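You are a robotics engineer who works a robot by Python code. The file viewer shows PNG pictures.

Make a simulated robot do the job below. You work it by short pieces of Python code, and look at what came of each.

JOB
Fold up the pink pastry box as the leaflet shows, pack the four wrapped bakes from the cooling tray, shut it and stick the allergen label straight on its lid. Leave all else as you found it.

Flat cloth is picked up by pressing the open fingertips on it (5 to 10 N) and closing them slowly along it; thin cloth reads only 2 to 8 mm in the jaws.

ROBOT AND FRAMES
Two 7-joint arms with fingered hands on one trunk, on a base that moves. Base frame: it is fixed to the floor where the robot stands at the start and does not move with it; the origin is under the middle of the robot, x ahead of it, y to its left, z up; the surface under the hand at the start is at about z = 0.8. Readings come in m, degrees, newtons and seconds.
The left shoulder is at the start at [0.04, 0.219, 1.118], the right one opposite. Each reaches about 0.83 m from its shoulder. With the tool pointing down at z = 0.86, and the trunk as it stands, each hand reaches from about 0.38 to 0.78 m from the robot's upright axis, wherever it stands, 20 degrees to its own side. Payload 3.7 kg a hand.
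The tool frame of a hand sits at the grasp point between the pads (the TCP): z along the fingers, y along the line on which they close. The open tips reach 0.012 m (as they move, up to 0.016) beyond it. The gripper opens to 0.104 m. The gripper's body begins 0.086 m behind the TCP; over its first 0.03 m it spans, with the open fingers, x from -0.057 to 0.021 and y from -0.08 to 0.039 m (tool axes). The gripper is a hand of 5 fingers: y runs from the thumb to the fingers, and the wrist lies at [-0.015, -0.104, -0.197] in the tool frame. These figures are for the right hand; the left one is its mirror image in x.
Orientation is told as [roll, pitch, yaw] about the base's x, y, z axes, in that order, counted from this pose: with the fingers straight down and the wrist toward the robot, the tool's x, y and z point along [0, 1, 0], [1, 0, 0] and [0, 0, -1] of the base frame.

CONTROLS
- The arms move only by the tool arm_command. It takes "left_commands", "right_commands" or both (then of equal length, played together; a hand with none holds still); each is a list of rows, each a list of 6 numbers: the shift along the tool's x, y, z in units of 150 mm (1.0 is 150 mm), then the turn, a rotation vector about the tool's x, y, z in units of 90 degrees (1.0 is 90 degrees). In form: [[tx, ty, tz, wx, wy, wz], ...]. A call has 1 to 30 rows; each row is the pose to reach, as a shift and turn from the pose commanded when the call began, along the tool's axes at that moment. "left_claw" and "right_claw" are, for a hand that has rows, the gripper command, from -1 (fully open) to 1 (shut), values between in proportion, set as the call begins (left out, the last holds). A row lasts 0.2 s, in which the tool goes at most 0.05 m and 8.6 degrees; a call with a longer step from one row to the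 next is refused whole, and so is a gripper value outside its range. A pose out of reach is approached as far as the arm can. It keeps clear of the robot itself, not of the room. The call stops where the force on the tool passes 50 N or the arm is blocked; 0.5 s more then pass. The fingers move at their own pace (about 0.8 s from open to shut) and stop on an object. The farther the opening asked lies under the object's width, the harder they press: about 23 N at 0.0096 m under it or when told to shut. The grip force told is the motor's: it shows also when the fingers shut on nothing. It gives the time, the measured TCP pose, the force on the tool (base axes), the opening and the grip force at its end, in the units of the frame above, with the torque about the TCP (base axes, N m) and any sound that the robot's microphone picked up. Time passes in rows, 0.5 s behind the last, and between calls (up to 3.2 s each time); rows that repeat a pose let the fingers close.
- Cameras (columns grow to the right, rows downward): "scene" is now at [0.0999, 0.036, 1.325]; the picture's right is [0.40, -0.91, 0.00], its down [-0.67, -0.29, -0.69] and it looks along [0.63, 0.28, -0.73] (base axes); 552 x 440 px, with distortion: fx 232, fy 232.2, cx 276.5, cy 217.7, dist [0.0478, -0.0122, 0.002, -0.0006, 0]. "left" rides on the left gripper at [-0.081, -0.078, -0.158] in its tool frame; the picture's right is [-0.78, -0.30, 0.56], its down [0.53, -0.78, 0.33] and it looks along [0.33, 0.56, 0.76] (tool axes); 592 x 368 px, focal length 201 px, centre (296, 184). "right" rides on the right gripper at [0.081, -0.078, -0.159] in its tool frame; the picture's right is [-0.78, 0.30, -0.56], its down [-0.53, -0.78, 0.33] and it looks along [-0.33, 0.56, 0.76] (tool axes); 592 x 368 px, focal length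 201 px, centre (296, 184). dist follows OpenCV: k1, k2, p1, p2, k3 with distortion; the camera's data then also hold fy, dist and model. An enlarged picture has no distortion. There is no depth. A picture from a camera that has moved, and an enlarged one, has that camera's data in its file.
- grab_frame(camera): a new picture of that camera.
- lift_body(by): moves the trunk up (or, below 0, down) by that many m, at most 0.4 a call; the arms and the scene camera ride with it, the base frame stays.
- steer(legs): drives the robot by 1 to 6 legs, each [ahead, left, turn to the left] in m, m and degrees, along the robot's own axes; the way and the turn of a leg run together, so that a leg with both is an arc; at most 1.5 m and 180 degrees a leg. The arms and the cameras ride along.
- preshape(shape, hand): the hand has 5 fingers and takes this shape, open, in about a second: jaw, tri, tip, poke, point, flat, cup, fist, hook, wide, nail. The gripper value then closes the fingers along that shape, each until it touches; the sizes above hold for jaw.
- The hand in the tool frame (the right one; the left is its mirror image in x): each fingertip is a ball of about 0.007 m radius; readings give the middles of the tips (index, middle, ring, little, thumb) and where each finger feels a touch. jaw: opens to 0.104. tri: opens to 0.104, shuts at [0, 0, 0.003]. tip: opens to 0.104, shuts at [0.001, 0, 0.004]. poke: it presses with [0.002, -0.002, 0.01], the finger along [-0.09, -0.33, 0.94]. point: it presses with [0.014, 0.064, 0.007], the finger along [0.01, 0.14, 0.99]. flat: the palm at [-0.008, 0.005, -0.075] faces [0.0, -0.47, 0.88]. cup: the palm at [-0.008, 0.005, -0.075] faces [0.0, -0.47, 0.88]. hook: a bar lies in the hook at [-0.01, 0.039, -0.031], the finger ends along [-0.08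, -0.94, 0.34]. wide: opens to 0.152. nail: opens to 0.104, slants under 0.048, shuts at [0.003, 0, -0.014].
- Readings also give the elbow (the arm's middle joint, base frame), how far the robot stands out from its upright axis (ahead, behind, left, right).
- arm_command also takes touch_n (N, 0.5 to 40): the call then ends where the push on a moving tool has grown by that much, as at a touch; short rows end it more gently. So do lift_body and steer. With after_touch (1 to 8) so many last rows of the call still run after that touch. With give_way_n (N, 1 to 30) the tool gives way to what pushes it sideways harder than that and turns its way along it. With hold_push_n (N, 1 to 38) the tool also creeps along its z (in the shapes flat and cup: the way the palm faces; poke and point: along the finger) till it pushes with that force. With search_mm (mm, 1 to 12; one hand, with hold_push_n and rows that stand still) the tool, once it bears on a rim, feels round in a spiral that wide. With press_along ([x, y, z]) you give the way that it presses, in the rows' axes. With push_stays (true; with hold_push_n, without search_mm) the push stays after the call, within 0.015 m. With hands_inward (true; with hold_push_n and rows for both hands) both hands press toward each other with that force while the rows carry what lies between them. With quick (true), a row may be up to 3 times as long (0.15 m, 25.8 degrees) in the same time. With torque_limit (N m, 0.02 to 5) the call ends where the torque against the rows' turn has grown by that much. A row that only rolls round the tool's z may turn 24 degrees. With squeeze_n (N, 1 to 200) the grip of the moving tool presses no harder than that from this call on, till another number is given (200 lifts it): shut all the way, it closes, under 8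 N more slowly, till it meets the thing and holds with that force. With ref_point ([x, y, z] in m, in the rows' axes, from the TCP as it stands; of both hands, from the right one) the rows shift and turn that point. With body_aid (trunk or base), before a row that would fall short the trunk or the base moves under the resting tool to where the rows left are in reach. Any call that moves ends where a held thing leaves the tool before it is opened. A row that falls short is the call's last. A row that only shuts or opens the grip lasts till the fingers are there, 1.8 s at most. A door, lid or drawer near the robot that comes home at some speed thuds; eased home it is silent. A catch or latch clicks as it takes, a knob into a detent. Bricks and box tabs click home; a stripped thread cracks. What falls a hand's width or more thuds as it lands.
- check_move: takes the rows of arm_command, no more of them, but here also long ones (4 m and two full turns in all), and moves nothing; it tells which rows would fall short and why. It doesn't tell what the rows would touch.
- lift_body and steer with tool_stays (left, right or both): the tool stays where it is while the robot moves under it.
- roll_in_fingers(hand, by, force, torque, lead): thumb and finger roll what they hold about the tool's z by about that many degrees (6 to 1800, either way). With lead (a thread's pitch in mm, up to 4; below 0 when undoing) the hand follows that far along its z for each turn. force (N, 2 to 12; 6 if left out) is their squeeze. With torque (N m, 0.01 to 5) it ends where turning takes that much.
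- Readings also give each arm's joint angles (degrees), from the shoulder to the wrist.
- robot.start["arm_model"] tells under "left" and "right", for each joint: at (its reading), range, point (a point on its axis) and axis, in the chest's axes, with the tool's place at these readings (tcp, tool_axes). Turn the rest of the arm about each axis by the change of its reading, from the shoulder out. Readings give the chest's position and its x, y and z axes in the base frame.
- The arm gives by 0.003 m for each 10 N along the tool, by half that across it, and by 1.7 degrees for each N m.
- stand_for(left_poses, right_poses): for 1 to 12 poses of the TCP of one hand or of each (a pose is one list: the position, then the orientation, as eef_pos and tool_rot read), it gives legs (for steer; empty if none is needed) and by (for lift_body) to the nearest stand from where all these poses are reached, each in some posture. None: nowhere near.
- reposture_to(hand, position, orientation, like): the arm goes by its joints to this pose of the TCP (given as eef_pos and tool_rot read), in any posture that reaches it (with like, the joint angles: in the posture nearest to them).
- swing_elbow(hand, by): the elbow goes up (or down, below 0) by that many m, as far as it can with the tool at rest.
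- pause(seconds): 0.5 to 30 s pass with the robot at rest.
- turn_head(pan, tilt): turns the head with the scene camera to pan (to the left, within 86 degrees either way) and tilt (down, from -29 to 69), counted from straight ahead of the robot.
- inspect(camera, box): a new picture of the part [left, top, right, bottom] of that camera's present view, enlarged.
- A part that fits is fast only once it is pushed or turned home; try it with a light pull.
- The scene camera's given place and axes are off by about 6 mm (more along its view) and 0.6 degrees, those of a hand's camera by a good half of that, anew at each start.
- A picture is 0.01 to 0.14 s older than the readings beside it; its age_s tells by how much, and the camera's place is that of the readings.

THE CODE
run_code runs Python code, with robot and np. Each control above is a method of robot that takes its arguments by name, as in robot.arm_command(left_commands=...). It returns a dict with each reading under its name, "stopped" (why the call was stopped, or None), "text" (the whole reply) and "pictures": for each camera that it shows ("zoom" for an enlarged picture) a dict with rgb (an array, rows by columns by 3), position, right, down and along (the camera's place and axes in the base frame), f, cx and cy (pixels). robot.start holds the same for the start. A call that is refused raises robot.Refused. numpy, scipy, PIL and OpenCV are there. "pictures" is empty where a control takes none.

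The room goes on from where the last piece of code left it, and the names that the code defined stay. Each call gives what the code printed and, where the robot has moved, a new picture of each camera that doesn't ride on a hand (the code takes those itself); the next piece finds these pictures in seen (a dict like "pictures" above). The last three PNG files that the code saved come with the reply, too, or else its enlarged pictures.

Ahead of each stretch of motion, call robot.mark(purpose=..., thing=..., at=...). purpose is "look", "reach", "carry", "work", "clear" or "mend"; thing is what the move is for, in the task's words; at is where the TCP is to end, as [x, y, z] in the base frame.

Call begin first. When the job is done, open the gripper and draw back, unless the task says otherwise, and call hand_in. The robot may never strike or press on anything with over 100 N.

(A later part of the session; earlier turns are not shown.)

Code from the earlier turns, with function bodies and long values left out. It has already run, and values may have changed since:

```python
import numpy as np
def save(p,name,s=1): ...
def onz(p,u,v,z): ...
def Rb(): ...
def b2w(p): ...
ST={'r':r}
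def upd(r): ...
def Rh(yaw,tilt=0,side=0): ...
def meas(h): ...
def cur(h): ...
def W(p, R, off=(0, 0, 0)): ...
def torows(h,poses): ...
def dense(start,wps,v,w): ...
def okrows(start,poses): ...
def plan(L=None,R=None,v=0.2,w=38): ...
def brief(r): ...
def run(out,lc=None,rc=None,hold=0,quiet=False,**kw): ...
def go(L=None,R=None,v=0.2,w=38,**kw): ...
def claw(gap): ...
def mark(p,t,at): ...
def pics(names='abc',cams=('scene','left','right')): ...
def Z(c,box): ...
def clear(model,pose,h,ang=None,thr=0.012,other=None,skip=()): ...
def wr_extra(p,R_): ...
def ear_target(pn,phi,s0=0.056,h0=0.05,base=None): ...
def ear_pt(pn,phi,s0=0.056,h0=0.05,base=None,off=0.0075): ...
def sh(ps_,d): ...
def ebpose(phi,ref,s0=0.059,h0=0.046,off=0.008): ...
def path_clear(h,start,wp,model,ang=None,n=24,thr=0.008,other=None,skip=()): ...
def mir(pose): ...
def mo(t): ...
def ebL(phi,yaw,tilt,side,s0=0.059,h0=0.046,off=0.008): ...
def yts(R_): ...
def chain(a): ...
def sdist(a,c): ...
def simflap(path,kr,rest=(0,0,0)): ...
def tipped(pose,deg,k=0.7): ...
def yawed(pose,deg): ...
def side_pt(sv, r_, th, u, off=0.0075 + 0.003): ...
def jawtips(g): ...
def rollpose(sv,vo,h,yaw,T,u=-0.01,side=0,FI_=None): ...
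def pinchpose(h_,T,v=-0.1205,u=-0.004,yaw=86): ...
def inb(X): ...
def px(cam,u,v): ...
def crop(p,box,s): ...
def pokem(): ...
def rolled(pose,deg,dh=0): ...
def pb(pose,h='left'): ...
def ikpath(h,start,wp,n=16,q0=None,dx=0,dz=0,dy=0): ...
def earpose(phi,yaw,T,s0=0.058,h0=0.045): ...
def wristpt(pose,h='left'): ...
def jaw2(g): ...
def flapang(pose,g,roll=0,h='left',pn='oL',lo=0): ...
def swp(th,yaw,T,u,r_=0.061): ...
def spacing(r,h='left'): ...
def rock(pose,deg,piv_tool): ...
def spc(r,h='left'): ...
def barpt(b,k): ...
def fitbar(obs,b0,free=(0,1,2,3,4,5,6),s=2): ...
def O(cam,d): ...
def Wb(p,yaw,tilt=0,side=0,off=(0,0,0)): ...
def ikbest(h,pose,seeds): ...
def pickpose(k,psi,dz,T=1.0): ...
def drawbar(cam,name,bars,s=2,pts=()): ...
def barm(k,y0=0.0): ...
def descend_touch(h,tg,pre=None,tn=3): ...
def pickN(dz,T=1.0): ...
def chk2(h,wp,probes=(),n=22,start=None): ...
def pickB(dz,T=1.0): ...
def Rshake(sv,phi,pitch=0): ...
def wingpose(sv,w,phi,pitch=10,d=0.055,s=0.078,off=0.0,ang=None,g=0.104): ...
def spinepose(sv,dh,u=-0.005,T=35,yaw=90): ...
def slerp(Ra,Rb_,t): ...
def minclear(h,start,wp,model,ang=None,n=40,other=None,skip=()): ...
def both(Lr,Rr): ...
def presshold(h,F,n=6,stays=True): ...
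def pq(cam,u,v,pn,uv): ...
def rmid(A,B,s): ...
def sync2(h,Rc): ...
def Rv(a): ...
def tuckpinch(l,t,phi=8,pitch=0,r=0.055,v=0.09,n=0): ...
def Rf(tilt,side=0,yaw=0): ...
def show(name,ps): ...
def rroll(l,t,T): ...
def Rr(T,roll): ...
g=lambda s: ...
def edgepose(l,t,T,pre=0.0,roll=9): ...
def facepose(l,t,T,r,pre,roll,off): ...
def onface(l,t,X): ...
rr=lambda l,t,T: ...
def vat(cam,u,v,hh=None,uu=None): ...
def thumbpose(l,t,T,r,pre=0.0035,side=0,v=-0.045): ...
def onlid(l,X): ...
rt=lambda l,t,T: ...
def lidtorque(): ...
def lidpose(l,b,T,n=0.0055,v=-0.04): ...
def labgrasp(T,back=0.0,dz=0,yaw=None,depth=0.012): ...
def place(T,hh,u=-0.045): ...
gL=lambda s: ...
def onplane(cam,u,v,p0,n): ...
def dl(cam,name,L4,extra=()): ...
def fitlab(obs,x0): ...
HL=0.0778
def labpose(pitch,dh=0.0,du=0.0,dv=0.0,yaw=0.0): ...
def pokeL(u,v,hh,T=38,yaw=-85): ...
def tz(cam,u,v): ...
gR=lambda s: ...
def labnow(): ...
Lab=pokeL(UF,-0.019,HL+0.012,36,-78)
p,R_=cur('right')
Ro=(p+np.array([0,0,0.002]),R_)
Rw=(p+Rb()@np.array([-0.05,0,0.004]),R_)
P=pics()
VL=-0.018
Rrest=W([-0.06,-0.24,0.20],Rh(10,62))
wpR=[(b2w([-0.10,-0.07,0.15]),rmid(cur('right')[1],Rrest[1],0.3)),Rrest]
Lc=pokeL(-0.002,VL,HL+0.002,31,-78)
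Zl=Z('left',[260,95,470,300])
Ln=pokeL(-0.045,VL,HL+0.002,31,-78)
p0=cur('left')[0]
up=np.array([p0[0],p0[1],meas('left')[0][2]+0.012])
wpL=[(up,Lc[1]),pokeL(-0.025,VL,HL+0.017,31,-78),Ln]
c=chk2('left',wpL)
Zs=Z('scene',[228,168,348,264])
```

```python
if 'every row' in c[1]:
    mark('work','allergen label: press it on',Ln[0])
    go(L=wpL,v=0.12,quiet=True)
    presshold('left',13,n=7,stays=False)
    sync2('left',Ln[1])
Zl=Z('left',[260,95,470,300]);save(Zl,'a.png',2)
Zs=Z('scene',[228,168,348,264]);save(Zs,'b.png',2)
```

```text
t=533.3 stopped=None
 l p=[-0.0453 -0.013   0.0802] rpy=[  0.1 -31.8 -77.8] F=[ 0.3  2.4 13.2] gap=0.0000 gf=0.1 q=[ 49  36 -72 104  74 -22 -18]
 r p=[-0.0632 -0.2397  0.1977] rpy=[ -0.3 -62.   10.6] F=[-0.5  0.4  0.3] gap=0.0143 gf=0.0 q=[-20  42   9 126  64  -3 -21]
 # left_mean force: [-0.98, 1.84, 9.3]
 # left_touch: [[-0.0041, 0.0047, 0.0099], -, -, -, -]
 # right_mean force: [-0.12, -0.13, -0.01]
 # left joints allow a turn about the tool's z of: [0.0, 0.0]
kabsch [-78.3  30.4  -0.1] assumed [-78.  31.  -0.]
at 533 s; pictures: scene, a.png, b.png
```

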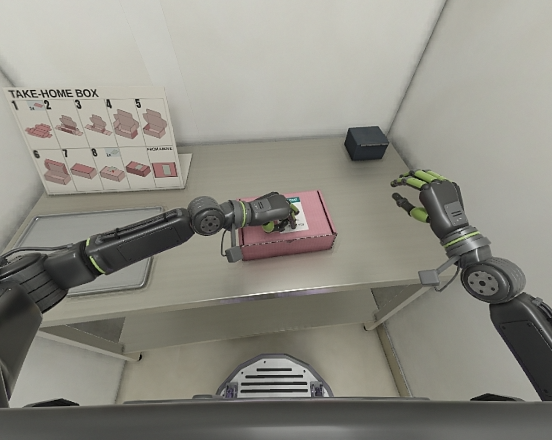

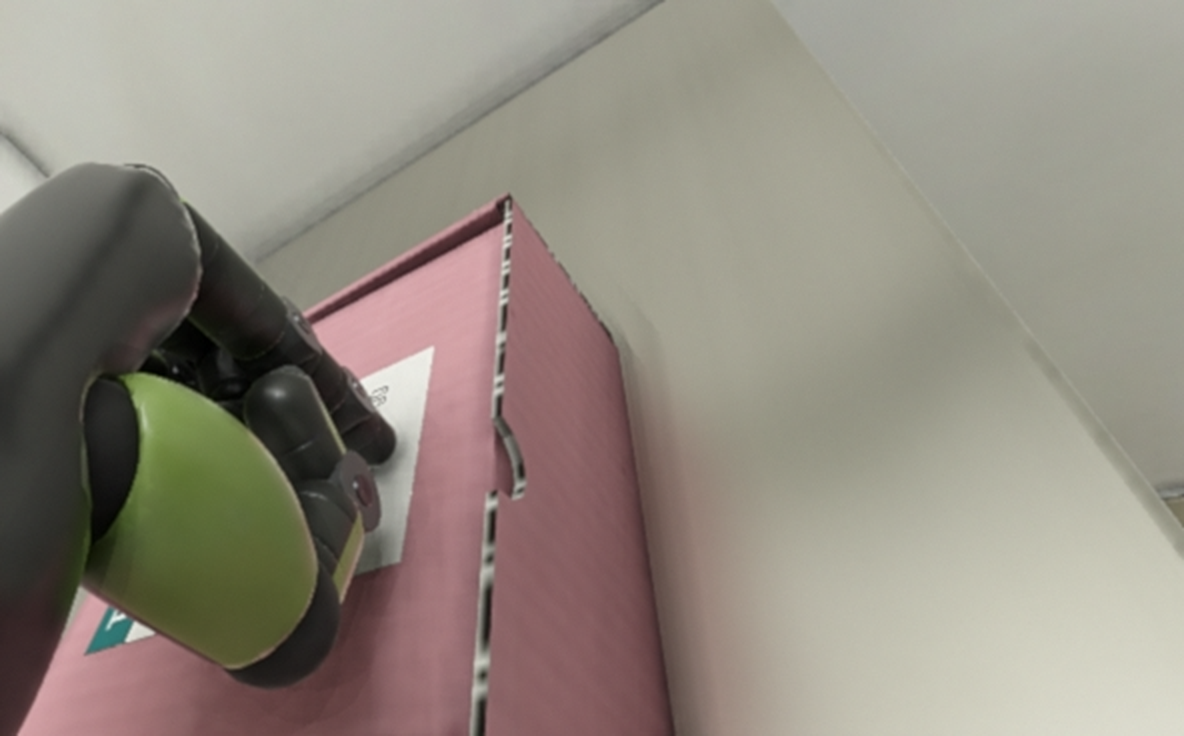

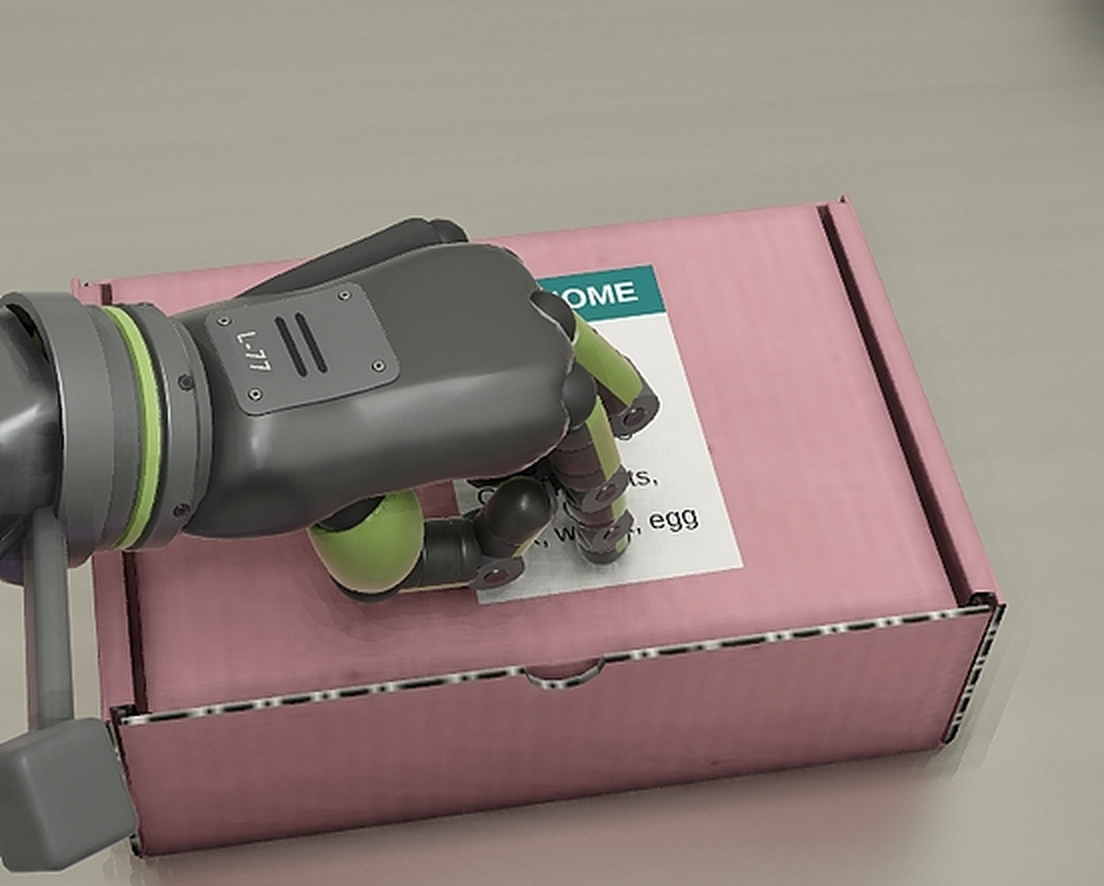

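```python
print(pb(cur('left')),pb(meas('left')),pb(pokeL(-0.045,VL,HL,31,-78)))
R1=Ln[1];p0=cur('left')[0]
def PL(u,v,dh): return pokeL(u,v,HL+dh,31,-78)
rows=[(p0+[0,0,0.008],R1),(p0+[0,0,0.018],R1)]
prev=np.array([-0.045,VL])
for u,v,dd in [(-0.046,0.007,-0.009),(-0.046,-0.044,-0.009),(0.043,-0.043,-0.008),(0.043,0.008,-0.008)]:
    tg=np.array([u,v]);n=2 if np.linalg.norm(tg-prev)<0.06 else 3
    for k in range(1,n+1):
        s=k/n;s=3*s*s-2*s**3 if n>2 else s;X=prev+(tg-prev)*s;rows.append(PL(X[0],X[1],0.013 if k<n else 0.008))
    rows+=[PL(u,v,0.0),PL(u,v,dd*0.7),PL(u,v,dd),PL(u,v,dd),PL(u,v,dd),PL(u,v,-0.001),PL(u,v,0.008)]
    prev=tg
print(len(rows),okrows(cur('left'),rows))
t=robot.check_move(left_commands=torows('left',rows[::2]))['text'].split('\n')[0];print(t)
Lrest=W([-0.02,0.22,0.21],Rh(-65,55))
if okrows(cur('left'),rows) and 'every row' in t:
    mark('work','allergen label: press its corners',rows[-1][0])
    cut=2+9+9+3+5
    run({'left':rows[:cut]})
    if not ST['r']['stopped']:
        tail=rows[cut:];start=tail[-1];T_,f_=dense(start,[PL(0.035,0.06,0.05),Lrest],0.2,38)
        run({'left':tail})
Zs=Z('scene',[228,168,348,264]);save(Zs,'b.png',2)
```

```text
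(array([-0.0448, -0.0135,  0.0723]), array([-78.,  31.,  -0.])) (array([-0.0453, -0.013 ,  0.0802]), array([-77.8,  31.8,   0.1])) (array([-0.0438, -0.0142,  0.0874]), array([-78.,  31.,  -0.]))
39 True
every row is in reach
t=539.2 stopped=None
 l p=[ 0.0433 -0.0391  0.0843] rpy=[  0.1 -31.3 -77.8] F=[-1.3  1.1  7.4] gap=0.0000 gf=0.1 q=[ 53  25 -66  82  97 -30 -44]
 r p=[-0.0631 -0.2416  0.1964] rpy=[ -0.2 -62.   10.3] F=[-0.1  0.1  0.3] gap=0.0143 gf=0.0 q=[-20  42   9 126  64  -3 -21]
 # left_mean force: [-1.74, 0.82, 7.31]
 # left_touch: [[-0.0032, 0.0003, 0.0095], -, -, -, -]
 # right_mean force: [-0.24, -0.38, 0.05]
 # left joints allow a turn about the tool's z of: [130.0, 0.0]
t=541.8 stopped=None
 l p=[0.0472 0.0127 0.0972] rpy=[  0.  -30.9 -77.7] F=[-0.1 -0.1 -0.1] gap=0.0000 gf=0.0 q=[ 52  33 -63  87 101 -33 -47]
 r p=[-0.0607 -0.2419  0.196 ] rpy=[ -0.1 -62.   10.2] F=[-0.4 -0.5  0.1] gap=0.0143 gf=0.0 q=[-20  41   9 126  68  -4 -25]
 # left joints allow a turn about the tool's z of: [140.0, -10.0]
at 542 s; pictures: scene, b.png
```

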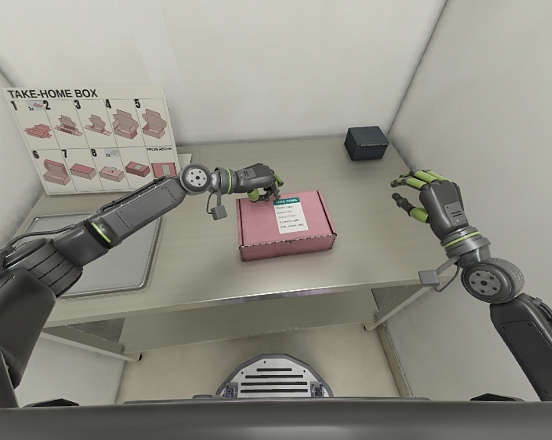

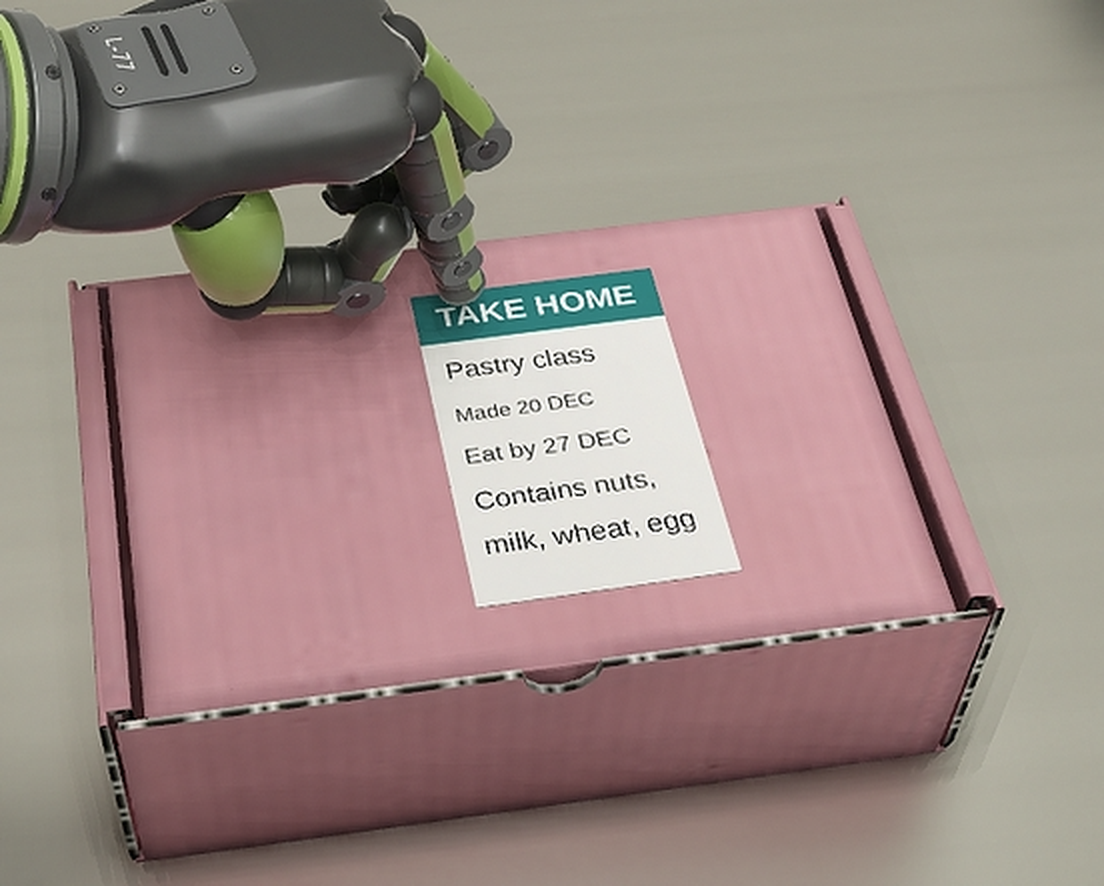

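```python
wpL=[PL(0.035,0.05,0.05),Lrest]
c=chk2('left',wpL);print(c,minclear('left',cur('left'),wpL,pokem()),clear(jaw2(0.104),Lrest,'left',None,0.05),clear(jaw2(0.104),cur('right'),'right',None,0.05))
if 'every row' in c[1]:
    mark('clear','pink pastry box',Lrest[0])
    pl=plan(L=wpL,v=0.18)
    run(both(pl['left'],[cur('right')]),rc=-1.0,squeeze_n=200)
    r=upd(robot.preshape(shape='jaw',hand='left'));brief(r)
P=pics()
Zs=Z('scene',[228,178,348,274]); Zl=Z('left',[330,120,592,368])
save(P['s'],'a.png',2);save(Zs,'b.png',2);save(Zl,'c.png',2)
```

```text
(np.float64(1.2), 'every row is in reach') {'ixD/lid': (7, np.float64(0.0))} {} {}
t=544.6 stopped=None
 l p=[-0.0172  0.2194  0.2103] rpy=[ -0.1 -55.  -64.6] F=[-0.  -0.1  0.3] gap=0.0000 gf=0.0 q=[  1  64 -11 116 151 -29 -87]
 r p=[-0.0619 -0.2423  0.1975] rpy=[ -0.2 -62.   10.3] F=[-0.3 -0.3 -1. ] gap=0.1015 gf=0.0 q=[-20  42   9 126  68  -3 -25]
 # left joints allow a turn about the tool's z of: [160.0, -50.0]
 # right joints allow a turn about the tool's z of: [30.0, -250.0]
t=545.5 stopped=None
 l p=[-0.0172  0.2193  0.2104] rpy=[ -0.1 -55.  -64.6] F=[ 0.4 -0.1  0.6] gap=0.0962 gf=0.1 q=[  1  64 -11 116 151 -29 -87]
 r p=[-0.062  -0.2423  0.1975] rpy=[ -0.2 -62.   10.5] F=[ 0.1 -0.4  0.2] gap=0.1015 gf=0.1 q=[-20  42   9 126  68  -3 -25]
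at 547 s; pictures: scene, a.png, b.png, c.png
```

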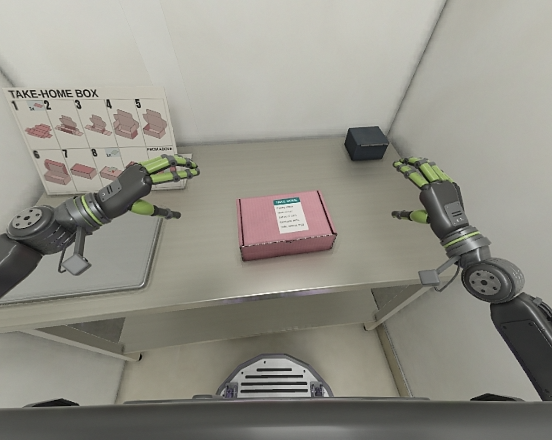

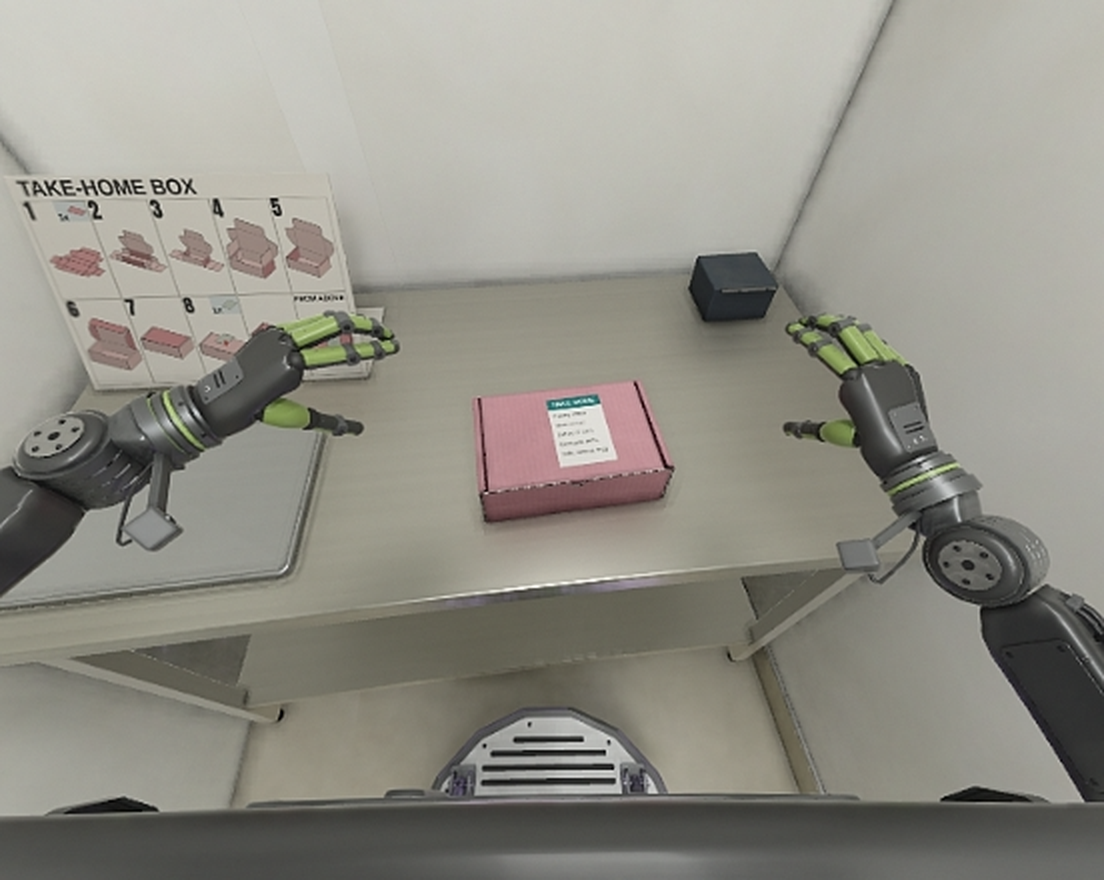

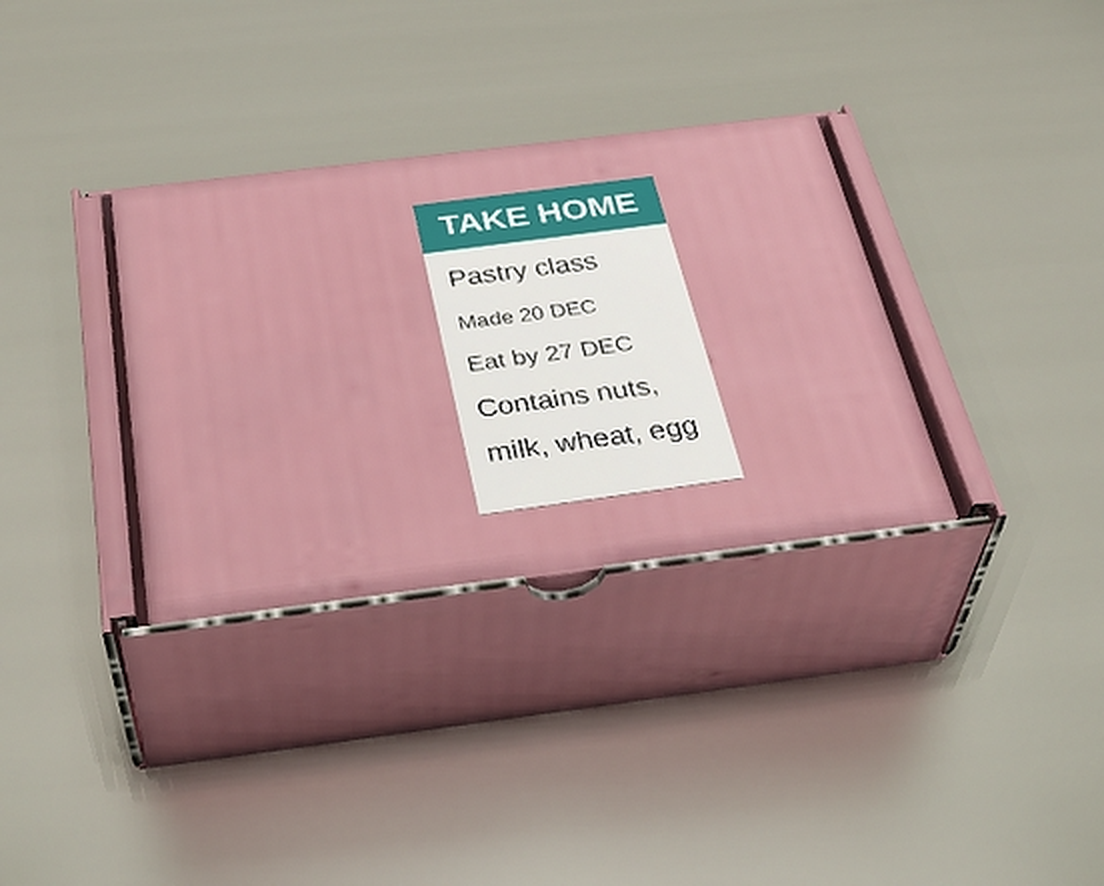

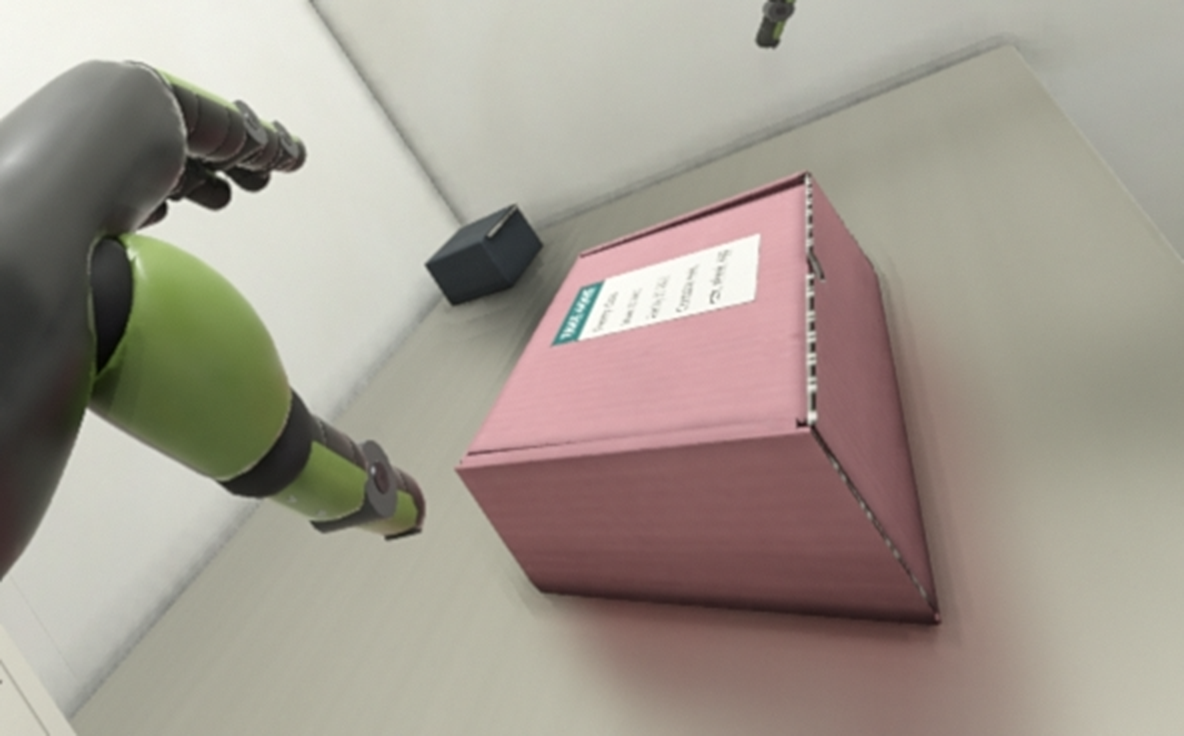

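```python
Bc=np.array([onz(*px(Zs,*a),0.881) for a in [(74,191),(846,108),(1006,515),(105,632)]])
Lq=np.array([onz(*px(Zs,*a),z) for a,z in [((413,206),0.8815),((653,176),0.8815),((744,476),0.880),((479,514),0.880)]])
def frame(Q):
    d=(Q[0]-Q[3])+(Q[1]-Q[2]);e=(Q[0]-Q[1])+(Q[3]-Q[2]);return Q.mean(0),np.degrees(np.arctan2(d[1],d[0])),np.degrees(np.arctan2(e[1],e[0]))-90
cb,a1,a2=frame(Bc);cl,b1,b2=frame(Lq)
print('offset u,v',((cl-cb)@Rb()).round(4),'skew',round(b1-a1,2),round(b2-a2,2))
```

```text
offset u,v [ 0.0012 -0.0178 -0.0003] skew 0.37 1.13
at 547 s; pictures: none, as the robot has not moved
```

Request:
hand_in()

```text
Handed in.
```

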